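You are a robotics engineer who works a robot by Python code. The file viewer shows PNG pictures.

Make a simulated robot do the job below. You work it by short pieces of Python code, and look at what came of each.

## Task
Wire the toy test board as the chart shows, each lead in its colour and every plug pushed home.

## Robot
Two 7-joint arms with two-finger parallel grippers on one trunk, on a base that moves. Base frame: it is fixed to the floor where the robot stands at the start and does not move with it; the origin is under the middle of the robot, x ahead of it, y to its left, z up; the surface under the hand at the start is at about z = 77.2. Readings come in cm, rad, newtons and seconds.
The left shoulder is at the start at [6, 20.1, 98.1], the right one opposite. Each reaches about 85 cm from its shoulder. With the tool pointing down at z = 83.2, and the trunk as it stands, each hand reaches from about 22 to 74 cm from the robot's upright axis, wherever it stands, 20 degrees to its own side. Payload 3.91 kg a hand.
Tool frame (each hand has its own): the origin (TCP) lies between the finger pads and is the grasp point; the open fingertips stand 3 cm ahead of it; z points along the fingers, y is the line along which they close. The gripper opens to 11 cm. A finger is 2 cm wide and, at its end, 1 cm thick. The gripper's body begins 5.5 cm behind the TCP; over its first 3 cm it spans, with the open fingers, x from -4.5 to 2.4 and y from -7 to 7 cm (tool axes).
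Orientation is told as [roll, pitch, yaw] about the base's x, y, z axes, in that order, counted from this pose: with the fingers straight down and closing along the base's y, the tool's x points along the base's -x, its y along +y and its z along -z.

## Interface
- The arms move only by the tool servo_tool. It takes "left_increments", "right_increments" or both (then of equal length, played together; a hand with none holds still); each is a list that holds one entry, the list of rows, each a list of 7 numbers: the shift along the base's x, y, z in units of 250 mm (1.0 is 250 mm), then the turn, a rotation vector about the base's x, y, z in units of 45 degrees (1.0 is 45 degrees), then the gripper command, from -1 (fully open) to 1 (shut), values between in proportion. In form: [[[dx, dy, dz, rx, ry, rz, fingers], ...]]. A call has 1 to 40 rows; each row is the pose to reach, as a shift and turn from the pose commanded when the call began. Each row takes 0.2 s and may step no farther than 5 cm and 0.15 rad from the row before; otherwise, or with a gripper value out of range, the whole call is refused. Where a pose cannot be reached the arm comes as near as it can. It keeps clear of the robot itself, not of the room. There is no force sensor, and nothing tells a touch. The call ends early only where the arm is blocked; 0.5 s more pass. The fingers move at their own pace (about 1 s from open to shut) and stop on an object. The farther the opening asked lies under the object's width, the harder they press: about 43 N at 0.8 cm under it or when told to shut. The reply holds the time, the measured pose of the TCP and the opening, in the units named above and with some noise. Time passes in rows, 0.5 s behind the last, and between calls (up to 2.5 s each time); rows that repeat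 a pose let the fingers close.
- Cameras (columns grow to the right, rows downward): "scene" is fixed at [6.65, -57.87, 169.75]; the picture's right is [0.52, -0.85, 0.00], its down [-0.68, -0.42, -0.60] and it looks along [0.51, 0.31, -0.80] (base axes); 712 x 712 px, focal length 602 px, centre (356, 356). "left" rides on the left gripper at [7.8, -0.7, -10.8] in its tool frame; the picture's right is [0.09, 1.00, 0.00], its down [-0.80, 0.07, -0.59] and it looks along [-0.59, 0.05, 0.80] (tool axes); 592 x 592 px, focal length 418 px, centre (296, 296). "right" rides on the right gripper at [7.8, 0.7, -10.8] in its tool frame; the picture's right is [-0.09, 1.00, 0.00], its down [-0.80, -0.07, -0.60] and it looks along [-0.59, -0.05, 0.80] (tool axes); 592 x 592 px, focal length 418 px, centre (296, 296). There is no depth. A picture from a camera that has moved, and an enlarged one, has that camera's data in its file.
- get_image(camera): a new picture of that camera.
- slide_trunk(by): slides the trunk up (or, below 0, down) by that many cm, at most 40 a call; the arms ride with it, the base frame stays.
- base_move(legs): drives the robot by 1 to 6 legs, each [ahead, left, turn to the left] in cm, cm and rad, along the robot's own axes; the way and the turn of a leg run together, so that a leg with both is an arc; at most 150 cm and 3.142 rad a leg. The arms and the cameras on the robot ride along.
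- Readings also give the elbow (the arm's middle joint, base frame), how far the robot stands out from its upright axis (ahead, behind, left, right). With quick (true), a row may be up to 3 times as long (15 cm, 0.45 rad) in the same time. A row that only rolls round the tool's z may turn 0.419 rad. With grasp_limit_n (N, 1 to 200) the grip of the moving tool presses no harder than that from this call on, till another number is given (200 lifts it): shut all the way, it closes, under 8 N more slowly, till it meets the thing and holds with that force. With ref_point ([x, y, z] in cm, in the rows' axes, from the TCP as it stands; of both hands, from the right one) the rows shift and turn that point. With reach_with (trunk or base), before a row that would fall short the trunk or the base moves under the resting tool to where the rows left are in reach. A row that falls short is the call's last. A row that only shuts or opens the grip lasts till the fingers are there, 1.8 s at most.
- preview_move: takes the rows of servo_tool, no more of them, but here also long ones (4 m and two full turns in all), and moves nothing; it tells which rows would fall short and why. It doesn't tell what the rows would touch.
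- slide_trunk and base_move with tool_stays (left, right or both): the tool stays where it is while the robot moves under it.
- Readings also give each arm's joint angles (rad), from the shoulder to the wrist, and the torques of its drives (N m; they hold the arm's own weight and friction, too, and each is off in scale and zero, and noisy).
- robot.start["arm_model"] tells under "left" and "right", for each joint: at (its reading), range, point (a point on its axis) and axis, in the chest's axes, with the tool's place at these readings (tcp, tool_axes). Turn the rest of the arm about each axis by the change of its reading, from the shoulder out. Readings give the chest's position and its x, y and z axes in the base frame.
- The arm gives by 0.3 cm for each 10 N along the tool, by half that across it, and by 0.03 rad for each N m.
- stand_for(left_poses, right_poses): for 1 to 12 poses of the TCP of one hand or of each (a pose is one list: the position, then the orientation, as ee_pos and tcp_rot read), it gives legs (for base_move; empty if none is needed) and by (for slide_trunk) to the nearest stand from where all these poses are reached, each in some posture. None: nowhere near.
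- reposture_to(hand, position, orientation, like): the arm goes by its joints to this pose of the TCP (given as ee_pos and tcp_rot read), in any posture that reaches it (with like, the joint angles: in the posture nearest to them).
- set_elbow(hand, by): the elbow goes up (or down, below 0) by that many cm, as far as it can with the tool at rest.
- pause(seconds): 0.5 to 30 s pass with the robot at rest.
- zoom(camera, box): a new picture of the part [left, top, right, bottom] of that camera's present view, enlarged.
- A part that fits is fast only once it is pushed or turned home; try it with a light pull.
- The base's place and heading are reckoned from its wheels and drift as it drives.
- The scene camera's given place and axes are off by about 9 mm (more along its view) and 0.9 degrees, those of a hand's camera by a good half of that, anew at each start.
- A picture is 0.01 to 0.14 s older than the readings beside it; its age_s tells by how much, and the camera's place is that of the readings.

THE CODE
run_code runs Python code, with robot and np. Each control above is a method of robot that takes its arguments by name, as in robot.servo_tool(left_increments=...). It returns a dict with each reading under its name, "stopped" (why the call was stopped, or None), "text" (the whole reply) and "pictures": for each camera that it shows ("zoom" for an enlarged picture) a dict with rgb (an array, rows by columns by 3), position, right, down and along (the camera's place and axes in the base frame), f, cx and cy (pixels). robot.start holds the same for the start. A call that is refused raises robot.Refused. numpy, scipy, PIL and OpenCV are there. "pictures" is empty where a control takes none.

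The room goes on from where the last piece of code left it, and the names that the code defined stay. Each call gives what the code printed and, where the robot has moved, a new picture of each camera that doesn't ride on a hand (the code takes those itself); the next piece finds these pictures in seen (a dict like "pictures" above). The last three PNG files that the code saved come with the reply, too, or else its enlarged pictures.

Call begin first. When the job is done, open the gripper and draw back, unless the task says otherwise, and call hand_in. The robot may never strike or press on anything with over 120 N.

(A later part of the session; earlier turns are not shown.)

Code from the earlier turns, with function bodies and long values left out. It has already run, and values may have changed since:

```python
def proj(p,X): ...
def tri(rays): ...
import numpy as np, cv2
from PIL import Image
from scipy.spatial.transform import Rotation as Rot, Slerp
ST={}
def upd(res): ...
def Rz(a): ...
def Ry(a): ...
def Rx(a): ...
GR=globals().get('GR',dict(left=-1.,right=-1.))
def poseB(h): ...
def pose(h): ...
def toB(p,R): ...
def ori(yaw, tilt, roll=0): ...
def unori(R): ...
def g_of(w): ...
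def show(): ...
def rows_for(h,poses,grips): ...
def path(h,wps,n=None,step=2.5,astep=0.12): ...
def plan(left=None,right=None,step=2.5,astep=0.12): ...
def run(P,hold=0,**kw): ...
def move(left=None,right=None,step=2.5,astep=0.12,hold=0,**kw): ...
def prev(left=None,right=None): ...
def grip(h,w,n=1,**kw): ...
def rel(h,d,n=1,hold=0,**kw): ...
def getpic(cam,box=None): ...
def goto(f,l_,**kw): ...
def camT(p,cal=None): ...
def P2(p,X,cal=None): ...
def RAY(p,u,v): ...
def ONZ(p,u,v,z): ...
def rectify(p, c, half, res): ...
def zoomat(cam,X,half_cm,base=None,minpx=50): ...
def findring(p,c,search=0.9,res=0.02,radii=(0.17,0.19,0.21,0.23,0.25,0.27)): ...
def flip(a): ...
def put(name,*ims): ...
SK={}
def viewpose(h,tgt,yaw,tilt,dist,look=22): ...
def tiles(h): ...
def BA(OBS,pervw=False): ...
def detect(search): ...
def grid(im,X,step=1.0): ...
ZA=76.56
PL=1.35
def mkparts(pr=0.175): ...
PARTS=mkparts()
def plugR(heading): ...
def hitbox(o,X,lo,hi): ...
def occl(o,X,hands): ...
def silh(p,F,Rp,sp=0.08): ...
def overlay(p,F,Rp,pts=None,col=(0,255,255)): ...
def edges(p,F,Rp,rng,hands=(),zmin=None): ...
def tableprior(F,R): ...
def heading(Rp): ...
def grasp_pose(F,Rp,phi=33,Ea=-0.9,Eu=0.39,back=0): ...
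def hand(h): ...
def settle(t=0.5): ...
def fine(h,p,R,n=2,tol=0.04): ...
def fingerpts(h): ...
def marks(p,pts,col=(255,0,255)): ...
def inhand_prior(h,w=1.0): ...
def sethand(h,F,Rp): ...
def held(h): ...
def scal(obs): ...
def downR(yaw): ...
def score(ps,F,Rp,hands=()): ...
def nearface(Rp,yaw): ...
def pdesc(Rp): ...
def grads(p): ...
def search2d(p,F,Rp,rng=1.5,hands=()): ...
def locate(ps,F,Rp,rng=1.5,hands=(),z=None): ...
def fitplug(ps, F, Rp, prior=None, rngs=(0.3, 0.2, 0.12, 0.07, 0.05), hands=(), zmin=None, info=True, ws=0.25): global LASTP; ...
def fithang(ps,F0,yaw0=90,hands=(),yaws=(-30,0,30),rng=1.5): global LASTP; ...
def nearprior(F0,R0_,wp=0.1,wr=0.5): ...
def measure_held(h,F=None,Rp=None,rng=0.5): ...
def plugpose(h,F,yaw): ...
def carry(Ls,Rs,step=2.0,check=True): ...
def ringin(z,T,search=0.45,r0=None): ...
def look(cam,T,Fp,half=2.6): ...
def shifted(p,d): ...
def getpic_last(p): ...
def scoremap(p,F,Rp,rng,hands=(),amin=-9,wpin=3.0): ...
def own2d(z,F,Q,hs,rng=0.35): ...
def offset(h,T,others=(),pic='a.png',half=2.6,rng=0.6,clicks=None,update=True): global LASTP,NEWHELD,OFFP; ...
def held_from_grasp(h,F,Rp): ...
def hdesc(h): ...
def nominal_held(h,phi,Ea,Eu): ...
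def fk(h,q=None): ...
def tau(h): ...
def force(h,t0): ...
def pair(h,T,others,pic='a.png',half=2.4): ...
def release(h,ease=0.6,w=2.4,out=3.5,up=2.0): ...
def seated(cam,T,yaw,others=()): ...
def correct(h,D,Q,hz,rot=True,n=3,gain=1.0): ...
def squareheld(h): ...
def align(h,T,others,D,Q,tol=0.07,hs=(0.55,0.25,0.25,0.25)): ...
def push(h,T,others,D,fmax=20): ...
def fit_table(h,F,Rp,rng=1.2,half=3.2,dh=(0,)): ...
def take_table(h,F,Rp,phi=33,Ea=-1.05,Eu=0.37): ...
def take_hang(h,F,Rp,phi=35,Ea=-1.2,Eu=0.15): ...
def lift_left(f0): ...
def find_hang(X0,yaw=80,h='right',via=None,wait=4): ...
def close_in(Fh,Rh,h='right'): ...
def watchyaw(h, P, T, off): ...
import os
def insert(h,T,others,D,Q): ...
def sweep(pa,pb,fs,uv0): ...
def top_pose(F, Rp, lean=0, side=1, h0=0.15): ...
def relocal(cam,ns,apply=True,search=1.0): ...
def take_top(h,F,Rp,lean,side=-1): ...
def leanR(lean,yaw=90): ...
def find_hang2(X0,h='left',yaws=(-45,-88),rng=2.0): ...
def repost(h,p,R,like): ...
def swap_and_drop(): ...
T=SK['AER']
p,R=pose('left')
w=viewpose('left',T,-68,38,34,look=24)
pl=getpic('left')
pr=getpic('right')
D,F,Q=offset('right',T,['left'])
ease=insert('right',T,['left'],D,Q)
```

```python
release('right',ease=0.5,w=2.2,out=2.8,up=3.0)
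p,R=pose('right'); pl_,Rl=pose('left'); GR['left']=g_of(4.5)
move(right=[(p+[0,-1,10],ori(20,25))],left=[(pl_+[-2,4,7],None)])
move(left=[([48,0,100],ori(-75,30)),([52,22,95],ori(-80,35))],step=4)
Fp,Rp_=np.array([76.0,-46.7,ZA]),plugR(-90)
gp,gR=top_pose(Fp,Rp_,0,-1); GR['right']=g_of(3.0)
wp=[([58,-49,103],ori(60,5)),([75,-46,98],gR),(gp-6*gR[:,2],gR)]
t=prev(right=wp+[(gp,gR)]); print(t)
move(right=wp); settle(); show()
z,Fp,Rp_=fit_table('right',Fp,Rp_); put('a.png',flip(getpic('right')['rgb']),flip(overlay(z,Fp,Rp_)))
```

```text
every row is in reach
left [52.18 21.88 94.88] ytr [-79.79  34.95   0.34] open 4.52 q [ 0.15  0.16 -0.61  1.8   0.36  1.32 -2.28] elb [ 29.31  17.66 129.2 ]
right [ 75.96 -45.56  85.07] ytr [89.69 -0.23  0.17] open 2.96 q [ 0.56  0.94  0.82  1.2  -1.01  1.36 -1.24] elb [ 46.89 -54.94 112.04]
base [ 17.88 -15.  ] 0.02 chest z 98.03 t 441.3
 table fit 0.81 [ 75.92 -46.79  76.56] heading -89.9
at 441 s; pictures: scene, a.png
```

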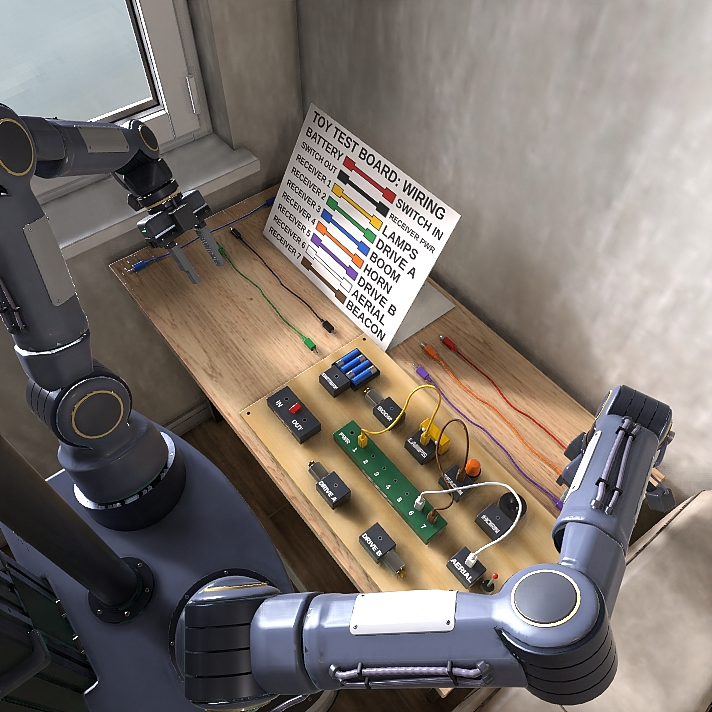

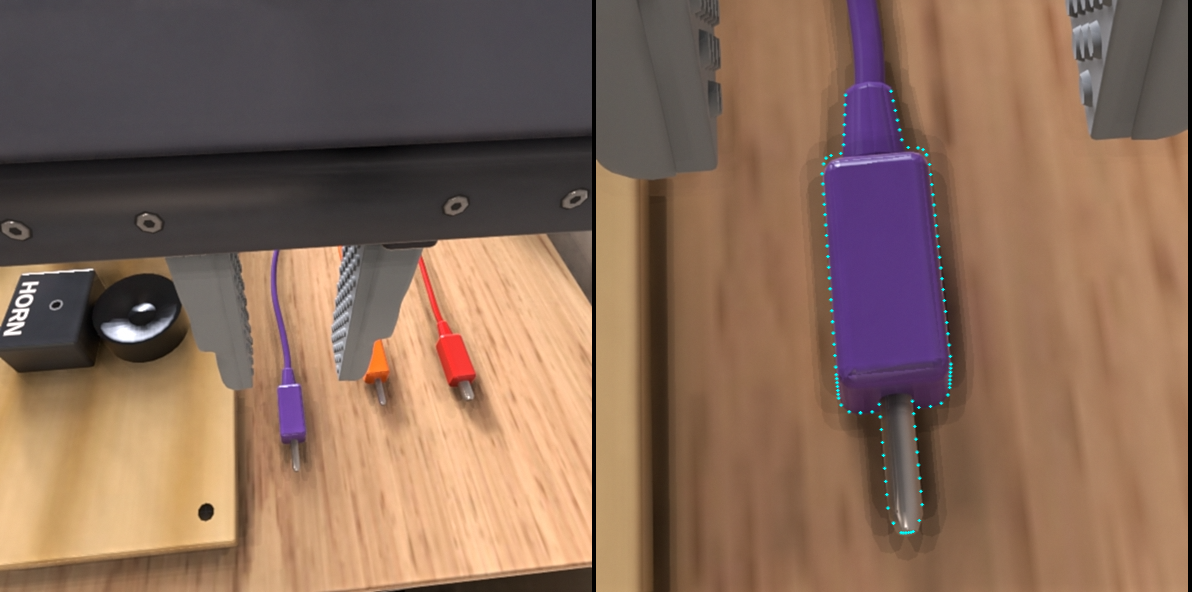

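```python
def fetch_far(F,Rp,lean):
    i0=take_top('right',F,Rp,lean); put('a.png',i0)
    if not 0.9<ST['right_opening']<1.3: raise RuntimeError('no grip')
    f0=F[0]; ln=max(10,(f0-72)*2)
    move(right=[([f0-0.5,-38,92],leanR(ln))],step=1.5)
    upd(robot.slide_trunk(by=110-ST['chest position'][2]))
    wr=[([f0-0.5,-22,112],leanR(ln+8)),([f0-1,-17,118],leanR(ln+12)),([f0-6,-15,126],leanR(ln+12)),([62,-12,129],leanR(18)),([53,-3,127],leanR(0)),([52,-1,119],leanR(0))]
    t=prev(right=wr)
    if not t.startswith('every'): print(t); raise RuntimeError('reach')
    move(right=wr,step=1.3,astep=0.08); settle(4)
    move(left=([51,20,93],ori(-70,35)),step=3)
fetch_far(Fp,Rp_,0)
Fh,Rh=find_hang2(np.array([51.8,4.7,83.8]),yaws=(-45,-85)); show()
```

```text
table fit 0.63 [ 76.01 -46.77  76.56] heading -89.9
 at grasp [-0.14  0.01  0.05]
open 1.09
open 1.09
[0.82 0.86] [52.13  3.88 84.33] axis [0.005, -0.01, -1.0] yaw -108.7
left [51.1  13.69 88.64] ytr [-84.66  35.29  -0.23] open 5.51 q [ 0.95  0.56  0.36  2.08  0.09  0.65 -2.2 ] elb [ 34.17  28.9  132.03]
right [ 52.05  -1.33 118.92] ytr [90.2  -0.29  0.06] open 1.09 q [-0.49  0.81  0.89  1.27 -0.69  1.69 -0.21] elb [ 45.61 -31.63 136.35]
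base [ 17.88 -15.  ] 0.02 chest z 110.17 t 477.6
at 478 s; pictures: scene, a.png, b.png
```

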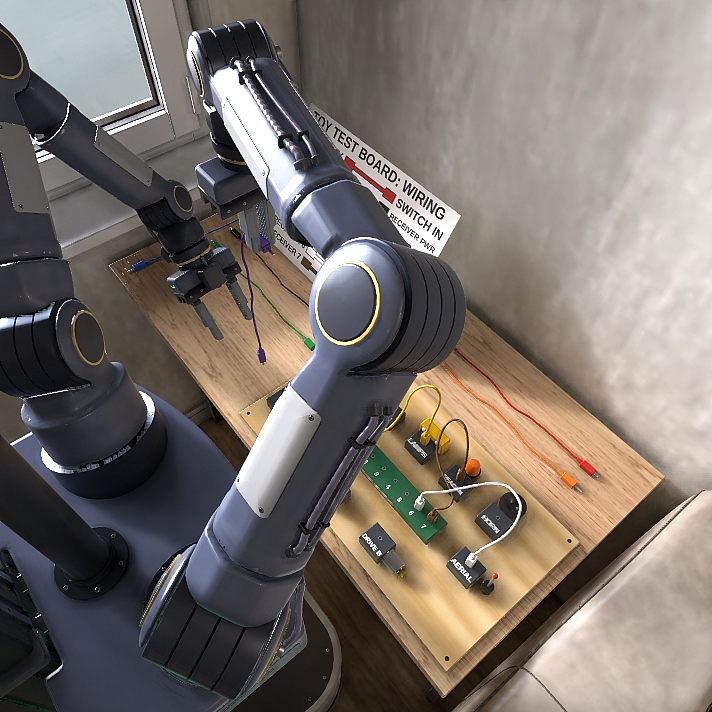

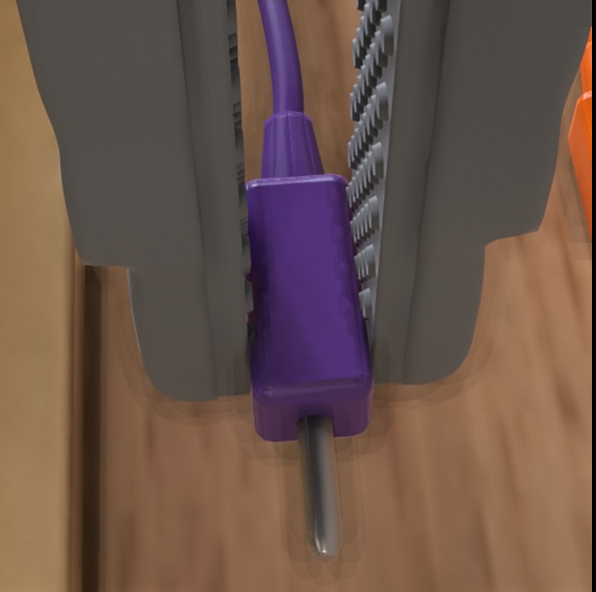

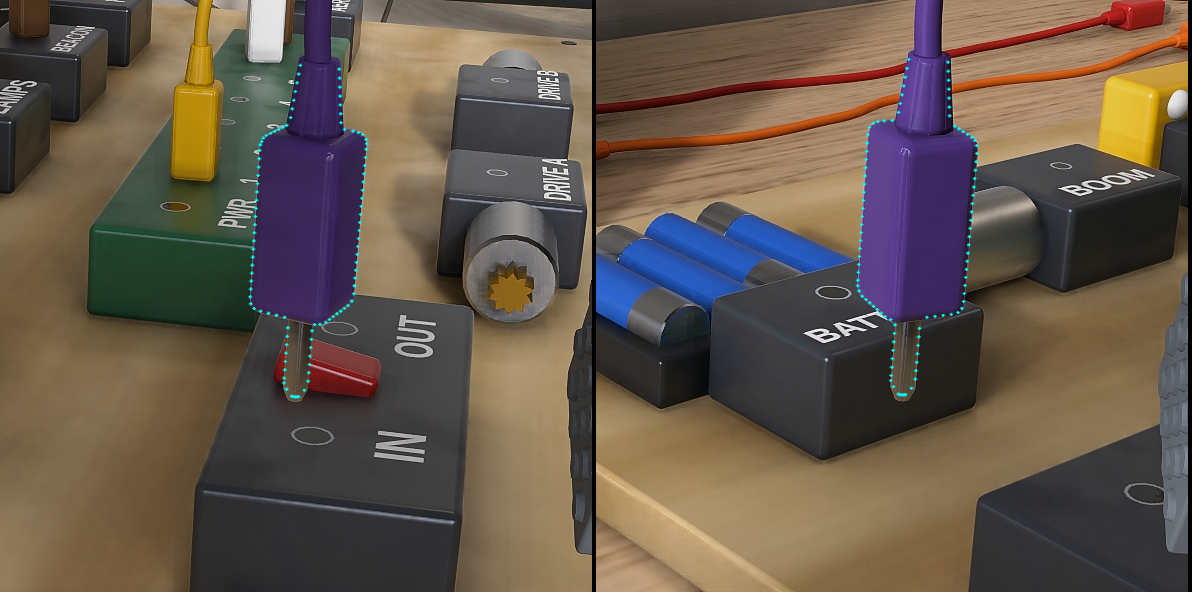

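```python
close_in(Fh,Rh,'left')
swap_and_drop()
upd(robot.slide_trunk(by=98-ST['chest position'][2],tool_stays='both')); settle(3)
Fh,Rh=find_hang(np.array([51,5,84.8]),wait=1); show()
```

```text
fit n 146 inl 0.99 shifts [[0.0, 0.0]]
[51.74  4.   84.34] axis [0.01, 0.036, -0.999] yaw -108.2
 at grasp [ 0.12 -0.03 -0.09]
left F [0.57 0.   4.01] phi 35.2 side 0.0 open 1.06
[0.84 0.91] [51.    5.42 85.17] axis [-0.019, 0.127, -0.992] yaw 81.9
left [ 50.95   9.88 114.17] ytr [-89.82  35.07  -0.23] open 1.06 q [ 0.78 -0.13  0.55  1.6   0.33  1.71 -1.76] elb [ 20.75  14.04 131.08]
right [49.61 -3.42 89.67] ytr [80.   35.35  0.11] open 4.46 q [-0.13  0.69  0.74  2.13 -0.99  0.37  0.19] elb [ 45.27 -40.96 123.85]
base [ 17.88 -15.  ] 0.02 chest z 98.33 t 501.2
at 501 s; pictures: scene, a.png, b.png
```

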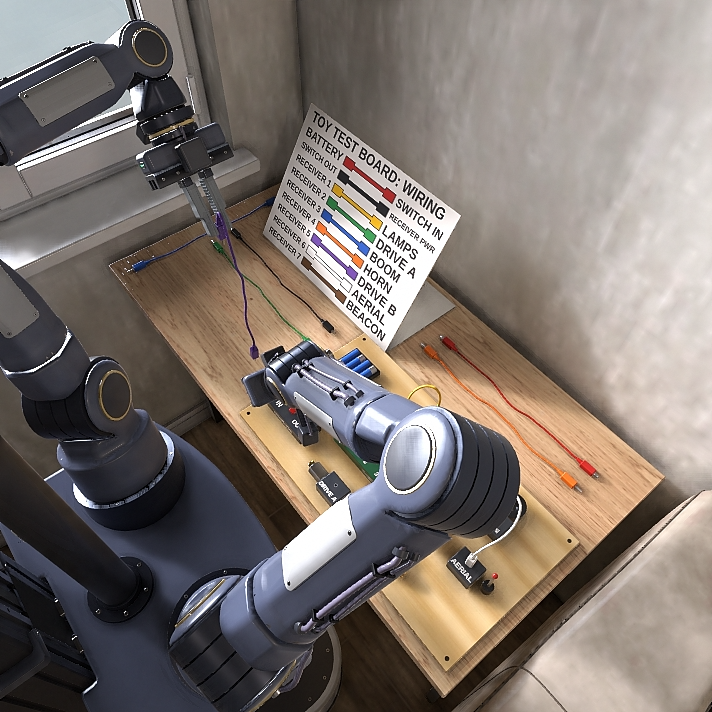

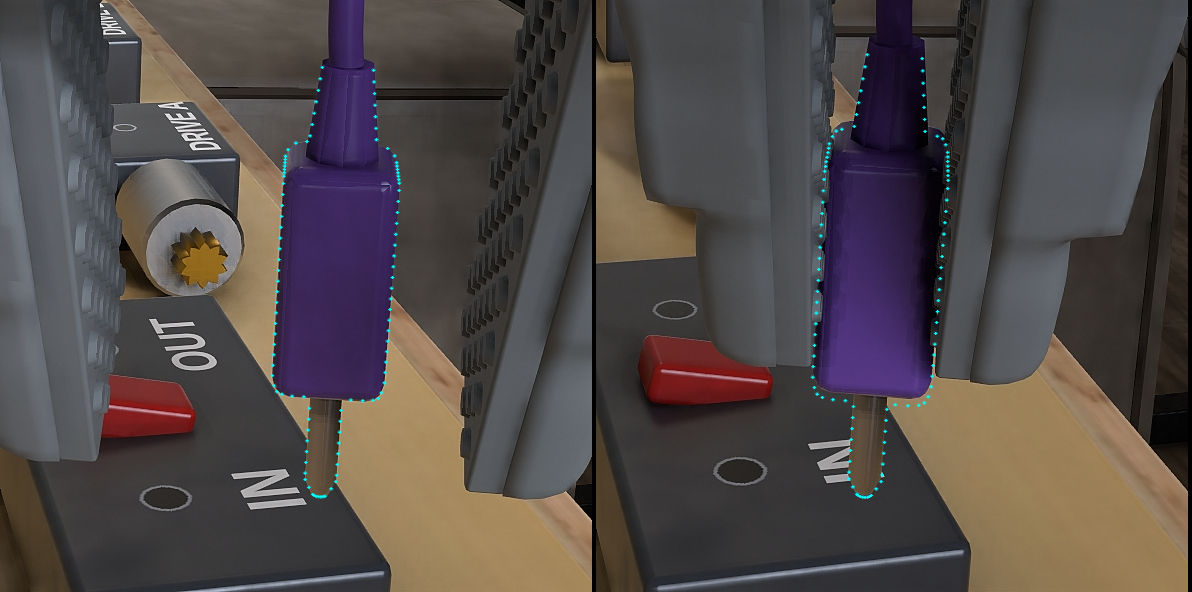

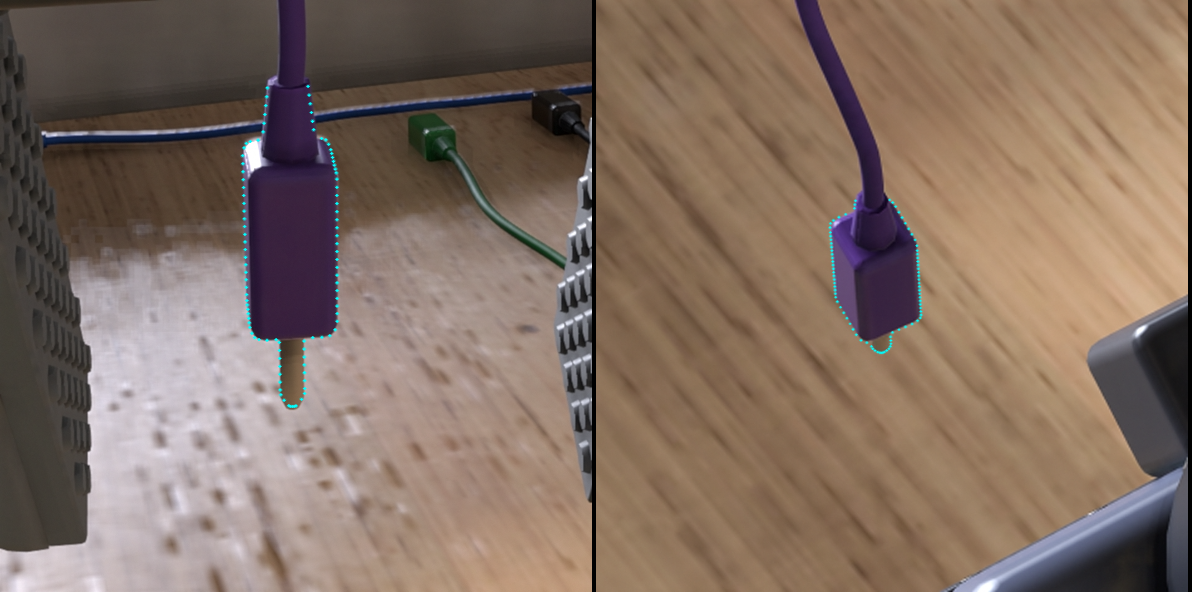

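```python
close_in(Fh,Rh); os.remove('a.png')
T=SK['DB']; P=(49,-13,87); y=watchyaw('left',P,T,19); print(y)
carry([((51,8,104),-90),((50,4,98),-90),((49,-5,94),-95),((49,-11,91),y),(P,y)],
      [((50,-4,88),85),((47,-14,92),80),((47,-24,91),75),((48,-30,88),70),(T+[0,0,5],70)])
move(right=plugpose('right',T+[0,0,PL+1.0],70),step=0.7,hold=1); settle(); show()
D,F,Q=offset('right',T,['left']); hdesc('right')
```

```text
fit n 146 inl 0.98 shifts [[0.0, 0.0]]
[51.01  5.48 85.4 ] axis [-0.026, 0.097, -0.995] yaw 83.1
 at grasp [-0.02  0.02  0.07]
right F [ 0.63 -0.    4.07] phi 35.1 side -0.0 open 1.06
-124.87785983097284
spans [20.0, 19.2, 19.3, 19.3, 18.3]
left [ 50.05 -11.4   90.56] ytr [-124.89   35.24    0.  ] open 1.06 q [ 0.29  0.56  0.74  2.01 -0.1   0.95 -1.64] elb [ 40.89  20.34 122.79]
right [ 48.01 -32.99  85.64] ytr [69.81 34.89  0.57] open 1.06 q [ 1.59  0.79  1.59  2.44 -0.91  0.72 -0.62] elb [ 23.29 -65.3  112.05]
base [ 17.88 -15.  ] 0.02 chest z 98.09 t 514.1
  right ring 0.95 seen-map [0.16 0.05 0.  ]
  left ring 0.88 seen-map [ 0.02 -0.21  0.  ]
 fit n 195 inl 0.91 shifts [[-0.0, 0.0], [-0.0, -0.0]]
 tip-hole [-0.08, -0.166, 1.047] axis [-0.018, 0.006, -1.0] | readings [-0.09, -0.1, 1.02] own [-0.05, -0.13, 0.99] t -0.06 sc 0.61 0.73
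right F [ 0.61 -0.16  3.98] phi 34.9 side 0.6 open 1.06
at 514 s; pictures: scene, a.png
```

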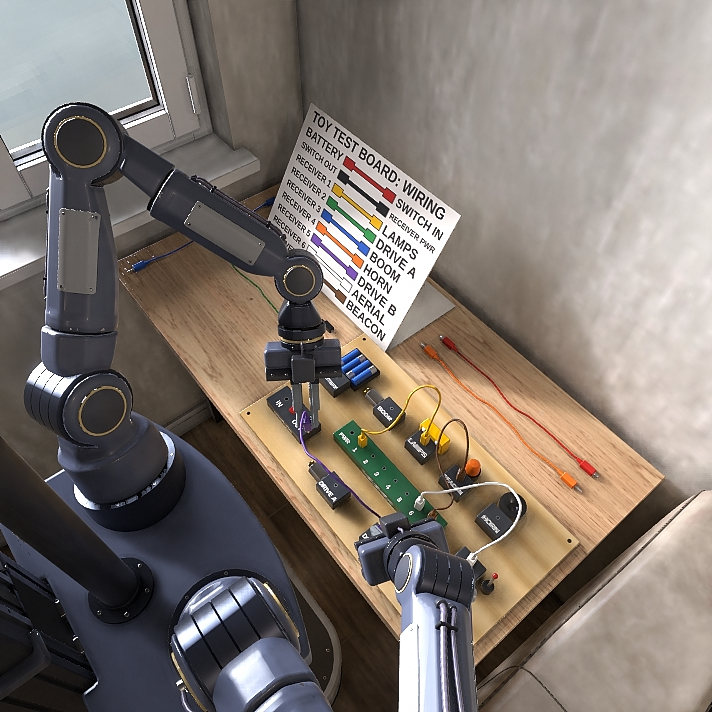

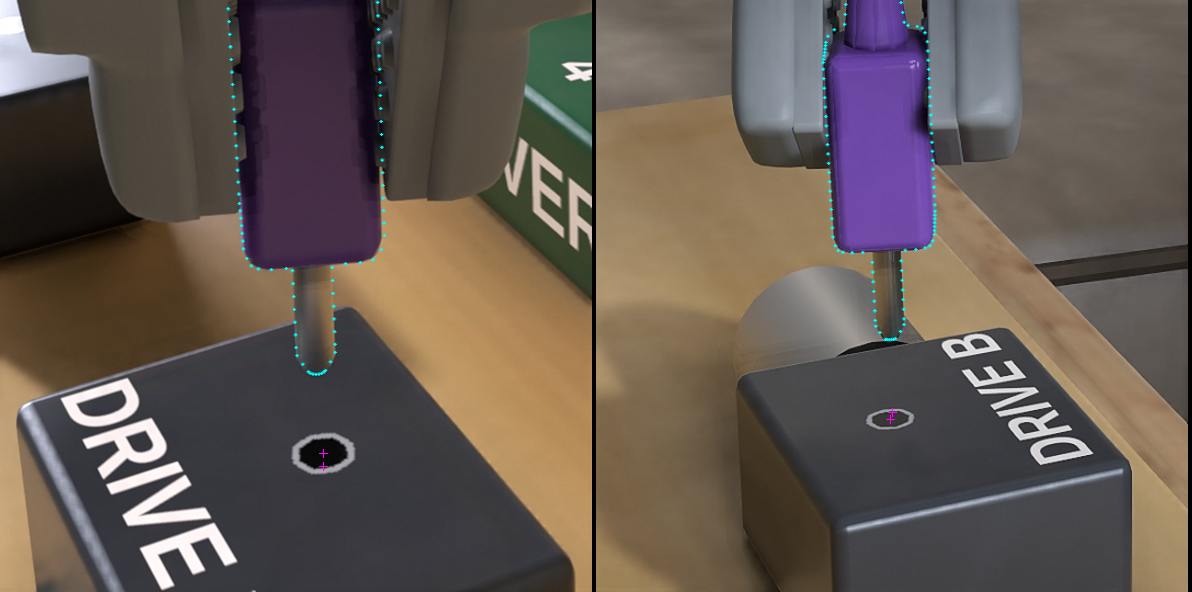

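```python
ease=insert('right',T,['left'],D,Q); print(ease)
```

```text
right ring 0.95 seen-map [ 0.07 -0.11  0.  ]
  left ring 0.87 seen-map [ 0.02 -0.21  0.  ]
 fit n 207 inl 0.91 shifts [[-0.0, 0.0], [-0.0, -0.0]]
 tip-hole [0.01, -0.014, 0.465] axis [-0.013, 0.014, -1.0] | readings [0.11, -0.04, 0.6] own [0.01, -0.05, 0.46] t 0.01 sc 0.54 0.63
  right ring 0.95 seen-map [-0.09 -0.13  0.  ]
  left ring 0.86 seen-map [ 0.02 -0.22  0.  ]
 fit n 208 inl 0.91 shifts [[-0.0, 0.0], [-0.0, -0.0]]
 tip-hole [0.107, -0.064, 0.32] axis [-0.013, 0.014, -1.0] | readings [0.18, -0.13, 0.2] own [0.12, -0.07, 0.29] t -0.02 sc 0.56 0.63
  right ring 0.92 seen-map [ 0.1  -0.26  0.  ]
  left ring 0.87 seen-map [ 0.01 -0.21  0.  ]
 fit n 226 inl 0.84 shifts [[-0.0, 0.0], [-0.0, -0.0]]
 tip-hole [-0.094, 0.052, 0.198] axis [-0.009, 0.025, -1.0] | readings [-0.07, 0.14, 0.26] own [-0.07, 0.11, 0.18] t -0.06 sc 0.51 0.61
  right ring 0.93 seen-map [-0.04 -0.31  0.  ]
  left ring 0.89 seen-map [ 0.02 -0.21  0.  ]
 fit n 224 inl 0.88 shifts [[-0.0, 0.0], [-0.0, -0.0]]
 tip-hole [-0.007, -0.01, 0.24] axis [-0.011, -0.018, -1.0] | readings [0.2, -0.11, -0.05] own [0.02, 0.06, 0.21] t -0.05 sc 0.53 0.64
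  cmd 0.74 went 0.61 of 1.59 force [-0.  1. -4.]
  cmd 1.09 went 0.84 of 1.59 force [ 1.  1. -5.]
  cmd 1.49 went 1.06 of 1.59 force [  4.   5. -16.]
  cmd 1.89 went 1.40 of 1.59 force [  2.   3. -11.]
  cmd 2.14 went 1.43 of 1.59 force [  3.   4. -22.]
0.7095083622604306
at 524 s; pictures: scene, c.png
```

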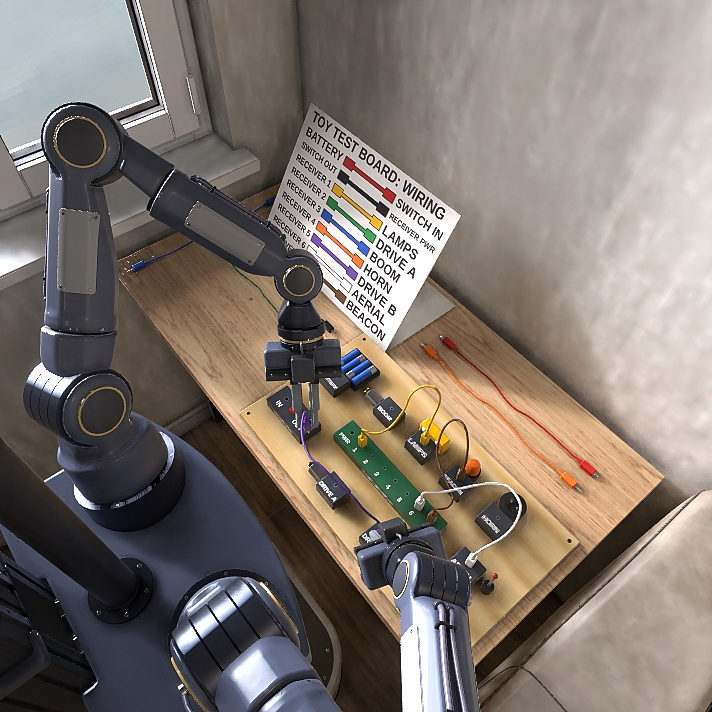

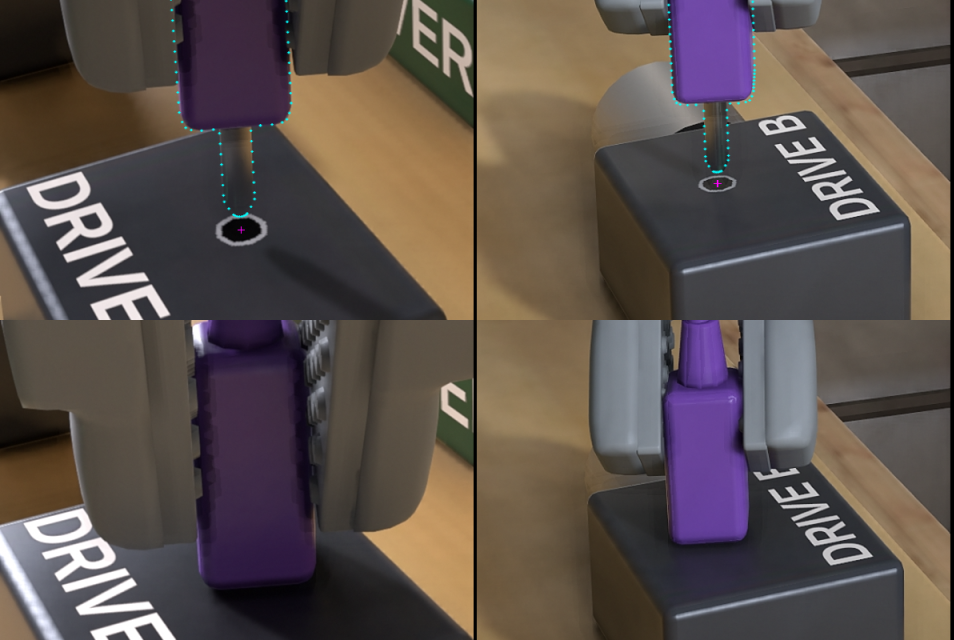

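```python
def gap(T,h,k=1):
    p=OFFP[k]; s=p['f']/418.4; c0=p['c0']; x0=round(296-c0[0]/s); y0=round(296-c0[1]/s); w=round(592/s)
    z=getpic(p['cam'],[x0,y0,x0+w,y0+w]); q={k_:v for k_,v in p.items() if k_ not in('lab','gx','gy')}; q['rgb']=z['rgb']
    Q=held(h)[1]; yaw=np.degrees(np.arctan2(-Q[1,2],-Q[0,2])); Q=downR(yaw); hs=[hand('left'),hand('right')]
    # only body and sleeve
    global PARTS
    keep=PARTS; PARTS=[keep[0],keep[1]*[0.01,1,1],keep[2]]
    try:
        F,Q2=fitplug([q],T+[0,0,0.05],Q,lambda F,R:np.r_[(F-T)[:2]*6,Rot.from_matrix(R@Q.T).as_rotvec()*[1,1,2]],rngs=(0.2,0.12,0.07,0.05),hands=hs,info=False)
        im=flip(overlay(q,F,Q2))
    finally: PARTS=keep
    print(' gap %.3f'%(F-T)[2],'tilt',np.round(Q2[:2,0],3)); return (F-T)[2],im
g,im=gap(T,'right'); put('a.png',im)
```

```text
gap -0.024 tilt [-0.02  0.01]
at 524 s; pictures: a.png
```

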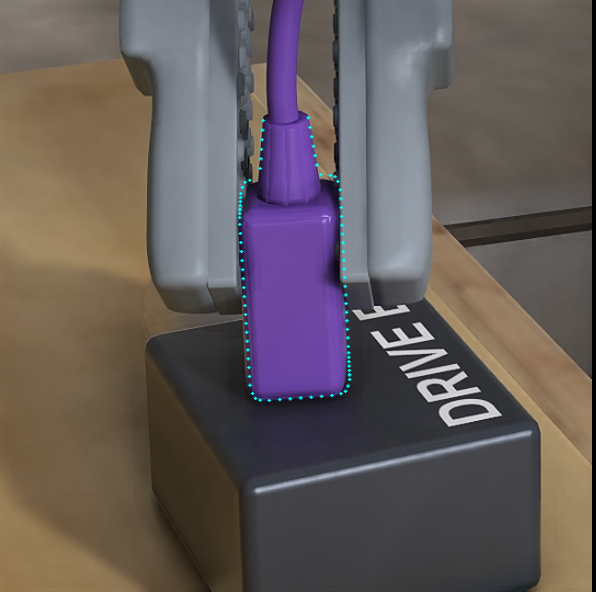

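```python
def insert(h,T,others,D,Q):
    D,Q=align(h,T,others,D,Q); i0=np.array(Image.open('a.png'))
    if np.hypot(D[0],D[1])>0.1: print('not centred'); return None
    e=push(h,T,others,D); i1=np.array(Image.open('b.png'))
    if e is None: return None
    os.remove('a.png'); os.remove('b.png')
    if len(OFFP)>1: g,im=gap(T,h); i1[:,596:596+592]=im
    im=np.vstack([i0[150:550],i1[100:500]]); Image.fromarray(cv2.resize(im,None,fx=0.8,fy=0.8,interpolation=cv2.INTER_AREA)).save('c.png'); return e
release('right',ease=0.65,w=2.2,out=2.8,up=3.0)
T=SK['R5']; p,R=pose('right'); GR['right']=g_of(8)
w=viewpose('right',T,60,40,36,look=24); print(w[0])
move(right=[(p+[-1,-5,3],None),w])
move(left=[plugpose('left',(50,-18,96),-95),plugpose('left',(52,-29,95),-80),plugpose('left',(55,-30,90),-76),plugpose('left',T+[0,0,5],-76)],step=1.5)
move(left=plugpose('left',T+[0,0,PL+1.0],-76),step=0.7,hold=1); settle(); show()
D,F,Q=offset('left',T,['right']); hdesc('left')
```

```text
[ 47.52 -45.56  92.12]
left [ 56.01 -26.55  85.47] ytr [-75.95  35.29   0.4 ] open 1.06 q [-0.39  0.75  0.28  1.97 -0.37  0.18 -0.42] elb [ 45.28   5.78 124.08]
right [ 47.54 -45.64  92.18] ytr [60.35 40.11 -0.4 ] open 8.02 q [ 2.07  0.97  1.97  2.2  -0.66  1.11 -0.95] elb [ 10.63 -64.32 107.8 ]
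base [ 17.88 -15.  ] 0.02 chest z 98.12 t 536.7
  left ring 0.85 seen-map [ 0.05 -0.11  0.  ]
  right ring 0.97 seen-map [-0.   -0.06  0.  ]
 fit n 154 inl 0.83 shifts [[0.0, 0.0], [0.0, -0.0]]
 tip-hole [-0.145, 0.337, 1.109] axis [-0.01, -0.017, -1.0] | readings [-0.14, 0.03, 0.91] own [-0.06, 0.06, 0.9] t -0.37 sc 0.62 0.58
left F [0.66 0.12 3.64] phi 34.5 side -1.1 open 1.06
at 537 s; pictures: scene, a.png
```

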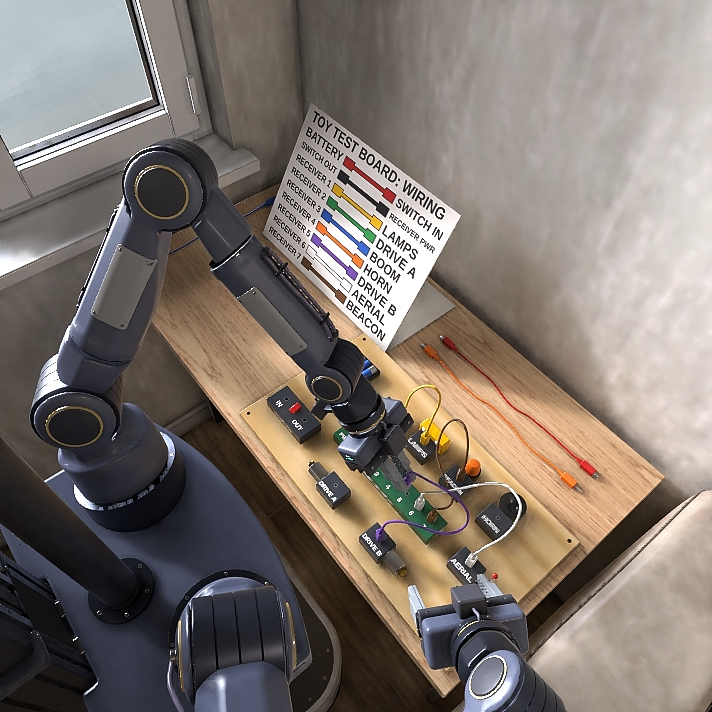

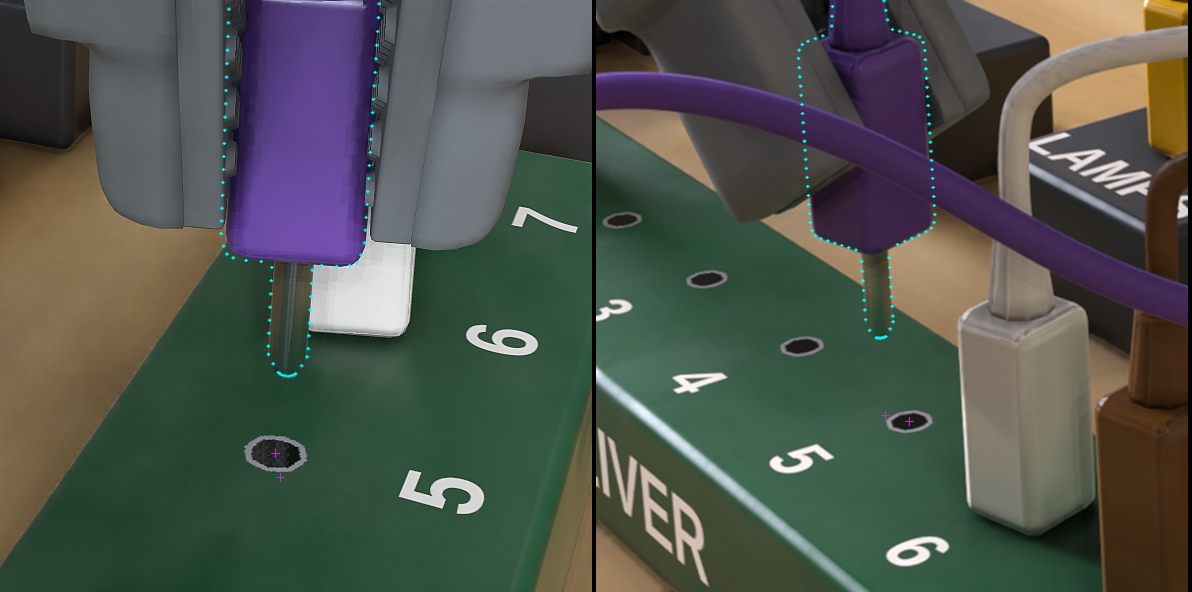

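```python
ease=insert('left',T,['right'],D,Q); print(ease)
```

```text
left ring 0.83 seen-map [-0.02 -0.05  0.  ]
  right ring 0.97 seen-map [-0.01 -0.06  0.  ]
 fit n 193 inl 0.84 shifts [[0.0, 0.0], [0.0, -0.0]]
 tip-hole [0.008, -0.093, 0.592] axis [-0.02, -0.012, -1.0] | readings [0.07, -0.02, 0.7] own [0.0, -0.01, 0.62] t 0.09 sc 0.53 0.53
  left ring 0.78 seen-map [ 0.01 -0.06  0.  ]
  right ring 0.95 seen-map [-0.01 -0.06  0.  ]
 fit n 198 inl 0.78 shifts [[-0.0, -0.0], [-0.0, 0.0]]
 tip-hole [0.019, 0.012, 0.189] axis [-0.021, -0.015, -1.0] | readings [0.04, -0.07, 0.16] own [0.04, -0.06, 0.15] t -0.08 sc 0.49 0.54
  cmd 0.69 went 0.70 of 1.54 force [ 0. -0. -2.]
  cmd 1.04 went 0.83 of 1.54 force [ 0. -1. -3.]
  cmd 1.44 went 0.93 of 1.54 force [ 1. -3. -9.]
  cmd 1.84 went 1.53 of 1.54 force [ 0. -2. -8.]
  cmd 2.09 went 1.54 of 1.54 force [  0.  -2. -11.]
  cmd 2.34 went 1.55 of 1.54 force [  4.  -6. -21.]
 gap 0.017 tilt [-0.04  0.01]
0.7893709004226053
at 544 s; pictures: scene, c.png
```

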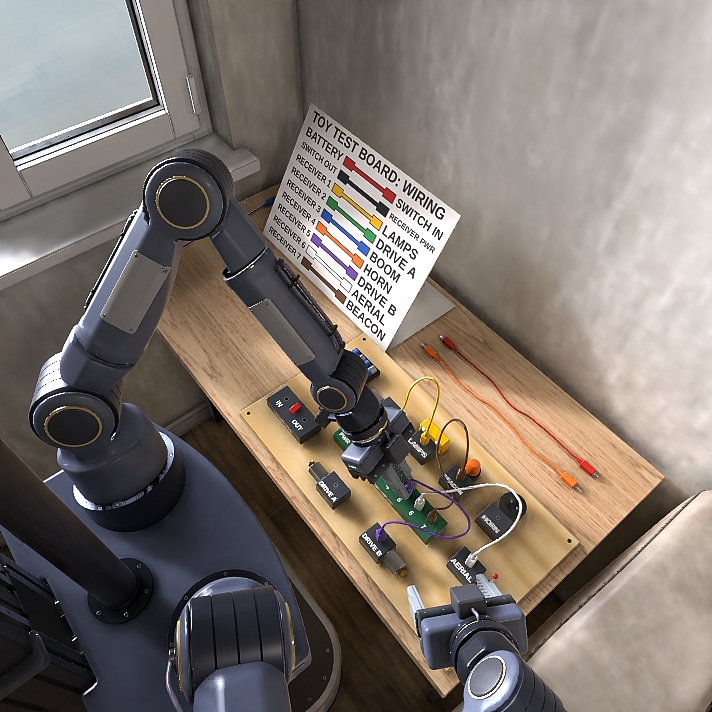

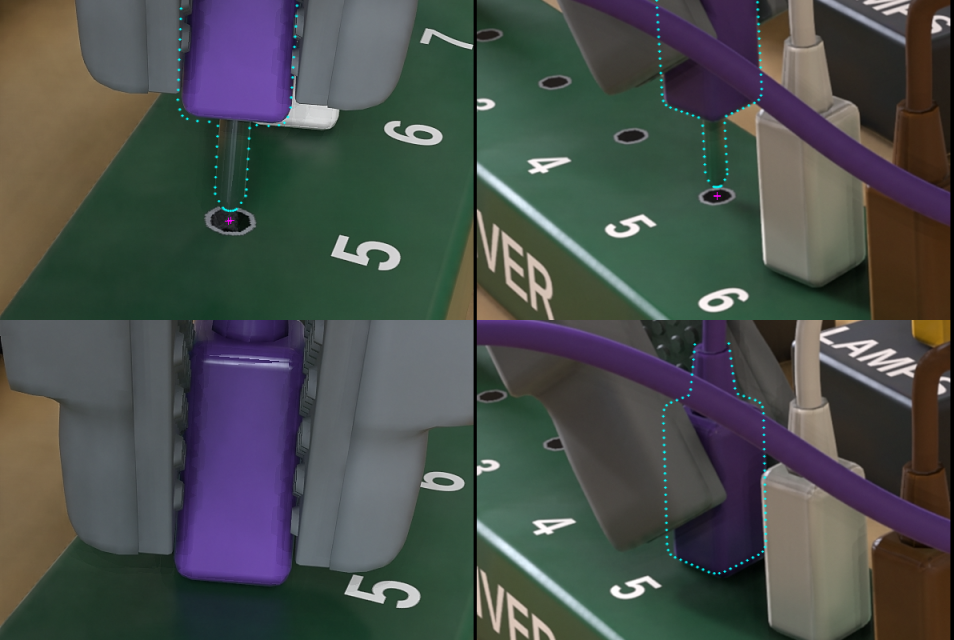

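```python
release('left',ease=0.7,w=2.2,out=2.6,up=3.0)
p,R=pose('right'); pl_,Rl=pose('left'); GR['left']=g_of(4.5)
move(left=[(pl_+[-4,0,3],None),(pl_+[-6,3,10],None)])
move(left=[([48,0,100],ori(-75,30)),([52,22,95],ori(-80,35))],right=[([52,-47,103],ori(60,10))],step=4)
try: repost('right',[54,-47,104],ori(60,10),[0,0,-0.1,1.9,0,1.4,-1.2])
except robot.Refused as e: print('refused',e)
Fp,Rp_=np.array([80.5,-44.2,ZA]),plugR(-90)
gp,gR=top_pose(Fp,Rp_,0,-1); GR['right']=g_of(3.0)
wp=[([62,-49,103],ori(75,5)),([79,-45,98],gR),(gp-6*gR[:,2],gR)]
t=prev(right=wp+[(gp,gR)]); print(t)
move(right=wp); settle(); show()
z,Fp,Rp_=fit_table('right',Fp,Rp_,dh=(0,-8,8)); put('a.png',cv2.resize(flip(overlay(z,Fp,Rp_)),(400,400)))
```

```text
every row is in reach
left [51.96 22.08 94.87] ytr [-80.14  34.84  -0.06] open 4.5 q [ 0.57  0.13 -0.14  1.8   0.28  1.31 -2.21] elb [ 28.07  19.6  128.71]
right [ 80.43 -42.86  85.08] ytr [90.15  0.17  0.17] open 3.04 q [ 0.1   0.93  0.02  0.97 -0.38  1.23 -1.53] elb [ 50.57 -44.02 115.95]
base [ 17.88 -15.  ] 0.02 chest z 98.09 t 561.3
 table fit 0.87 [ 80.53 -44.07  76.56] heading -90.0
at 561 s; pictures: scene, a.png
```

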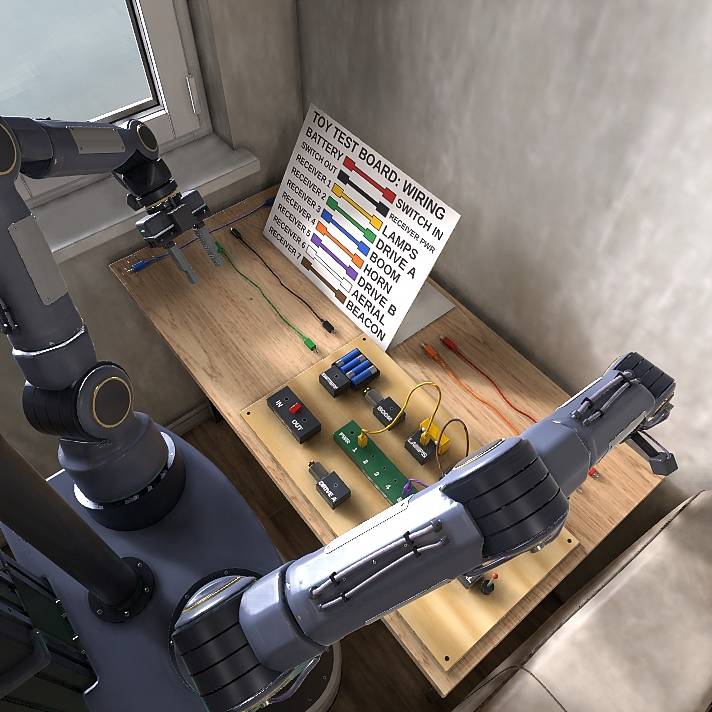

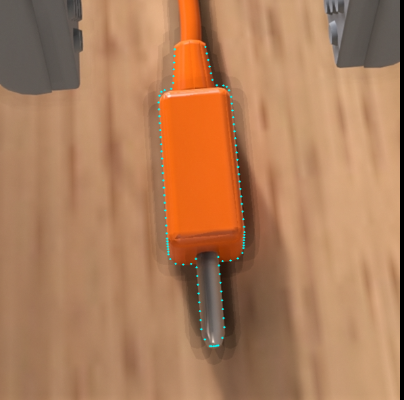

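```python
def small(n,s=0.6):
    im=np.array(Image.open(n)); Image.fromarray(cv2.resize(im,None,fx=s,fy=s,interpolation=cv2.INTER_AREA)).save(n)
fetch_far(Fp,Rp_,0); os.remove('a.png')
Fh,Rh=find_hang2(np.array([51.9,4.3,84.1]),yaws=(-45,-85)); show(); small('b.png')
```

```text
table fit 0.84 [ 80.49 -44.24  76.56] heading -90.0
 at grasp [-0.02  0.11 -0.07]
open 1.07
open 1.07
[0.95 0.77] [51.73  4.18 84.65] axis [-0.016, -0.032, -0.999] yaw -83.0
left [51.14 13.45 89.16] ytr [-84.95  34.78   0.11] open 5.47 q [ 0.93  0.53  0.35  2.09  0.1   0.66 -2.19] elb [ 33.78  28.58 132.41]
right [ 51.95  -1.13 118.95] ytr [90.26  0.11 -0.34] open 1.07 q [-0.89  0.65  0.15  1.26 -0.27  1.53 -0.5 ] elb [ 36.63 -28.82 140.78]
base [ 17.88 -15.  ] 0.02 chest z 109.91 t 598.1
at 598 s; pictures: scene, b.png
```

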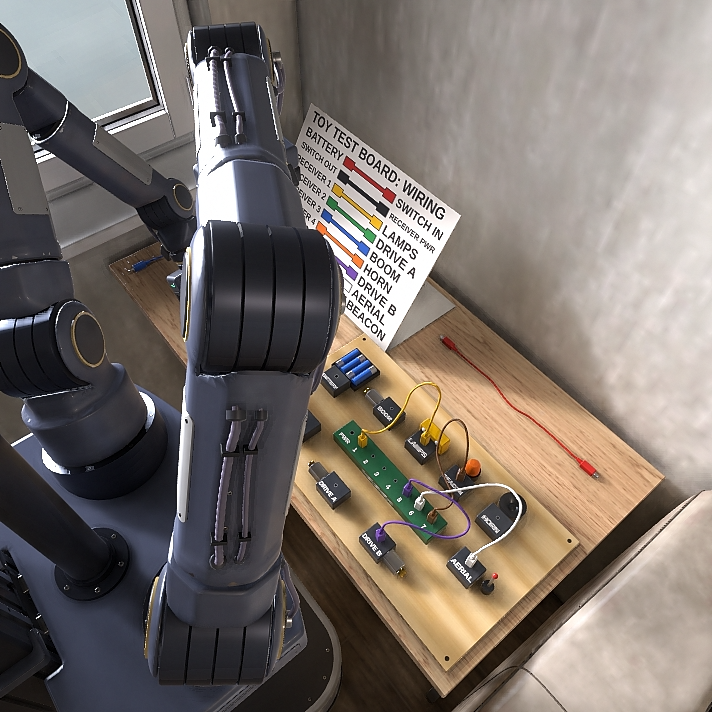

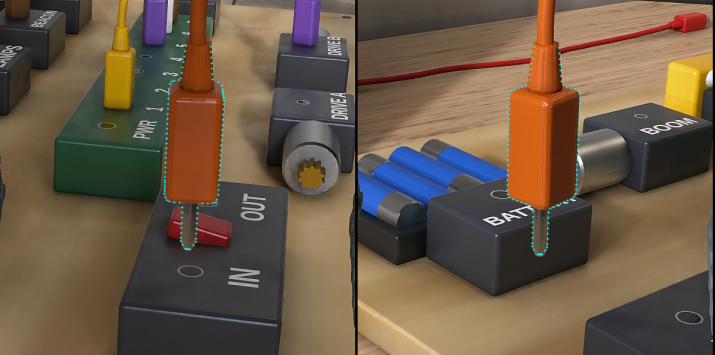

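```python
sA=zoomat('scene',(59,-34,84),15); lA=zoomat('left',(59,-34,84),14)
close_in(Fh,Rh,'left'); os.remove('a.png')
swap_and_drop()
upd(robot.slide_trunk(by=98-ST['chest position'][2],tool_stays='both')); settle(3)
Fh,Rh=find_hang(np.array([51,5.2,85]),wait=1); show(); small('b.png')
put('c.png',sA['rgb'])
```

```text
fit n 148 inl 1.00 shifts [[0.0, 0.0]]
[51.45  4.23 84.66] axis [-0.018, 0.005, -1.0] yaw -84.0
 at grasp [ 0.   -0.06 -0.14]
left F [ 0.43 -0.    4.01] phi 34.9 side -0.0 open 1.07
[0.85 0.91] [50.98  5.61 85.15] axis [-0.034, 0.121, -0.992] yaw 81.8
left [ 51.22   9.97 114.17] ytr [-89.99  35.52  -0.17] open 1.07 q [ 0.76 -0.13  0.54  1.6   0.33  1.71 -1.76] elb [ 20.72  14.28 130.47]
right [49.59 -3.4  89.93] ytr [79.78 34.66  0.  ] open 4.45 q [-0.58  0.55  0.19  2.12  0.06  0.24 -0.74] elb [ 38.83 -35.57 128.62]
base [ 17.88 -15.  ] 0.02 chest z 98.24 t 622.3
at 622 s; pictures: scene, b.png, c.png
```

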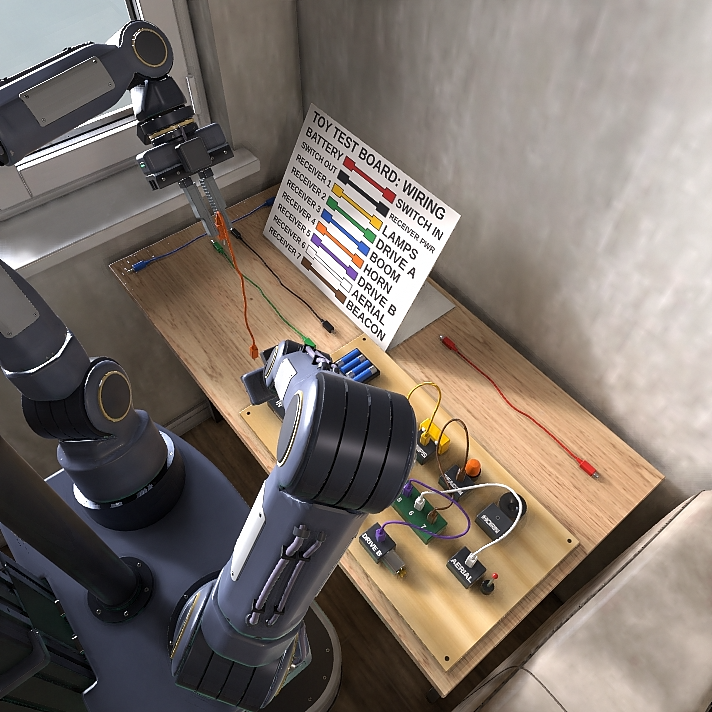

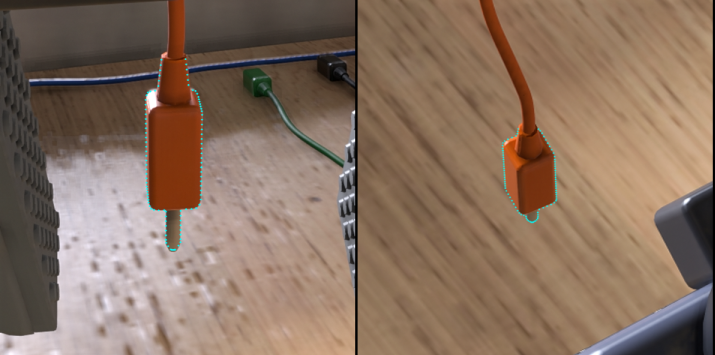

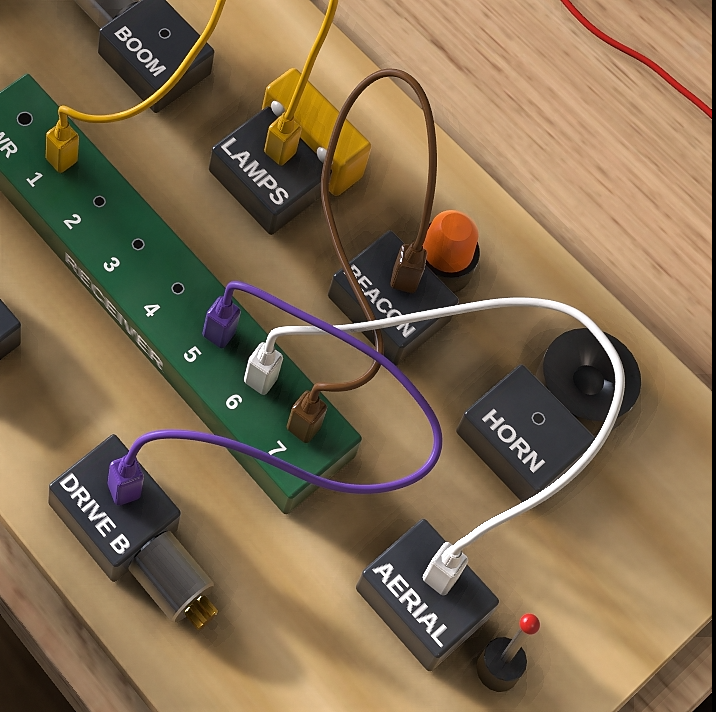

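```python
close_in(Fh,Rh); os.remove('a.png')
T=SK['HORN']; P=(55,-27,94); y=watchyaw('left',P,T,19); print(y)
carry([((51,8,104),-90),((50,4,100),-90),((48,-10,100),-90),((51,-24,100),y),((55,-28,98),y),((56,-28,95),y)],
      [((50,-4,88),85),((47,-14,95),85),((49,-30,99),85),((57,-44,99),88),((65.5,-48,96),90),((65.5,-47.5,85),90)])
settle(); show()
pl=getpic('left'); pr=getpic('right'); put('a.png',flip(pr['rgb']),flip(pl['rgb']))
```

```text
fit n 146 inl 0.99 shifts [[0.0, 0.0]]
[50.96  5.62 85.27] axis [-0.046, 0.09, -0.995] yaw 82.0
 at grasp [-0.04 -0.   -0.07]
right F [0.43 0.   4.07] phi 35.1 side -0.0 open 1.06
-88.02614390650622
spans [20.0, 18.9, 20.0, 20.9, 22.7, 23.9]
left [ 55.8  -26.05  98.64] ytr [-87.93  34.95   0.  ] open 1.07 q [-0.1   0.62  0.77  1.78 -0.36  0.72 -0.55] elb [ 43.78  12.97 124.46]
right [ 65.59 -49.48  88.7 ] ytr [90.32 35.01 -0.06] open 1.06 q [ 0.45  0.58 -0.07  1.39  0.28  1.31 -2.18] elb [ 40.59 -51.88 121.99]
base [ 17.88 -15.  ] 0.02 chest z 97.89 t 637.6
at 638 s; pictures: scene, a.png
```

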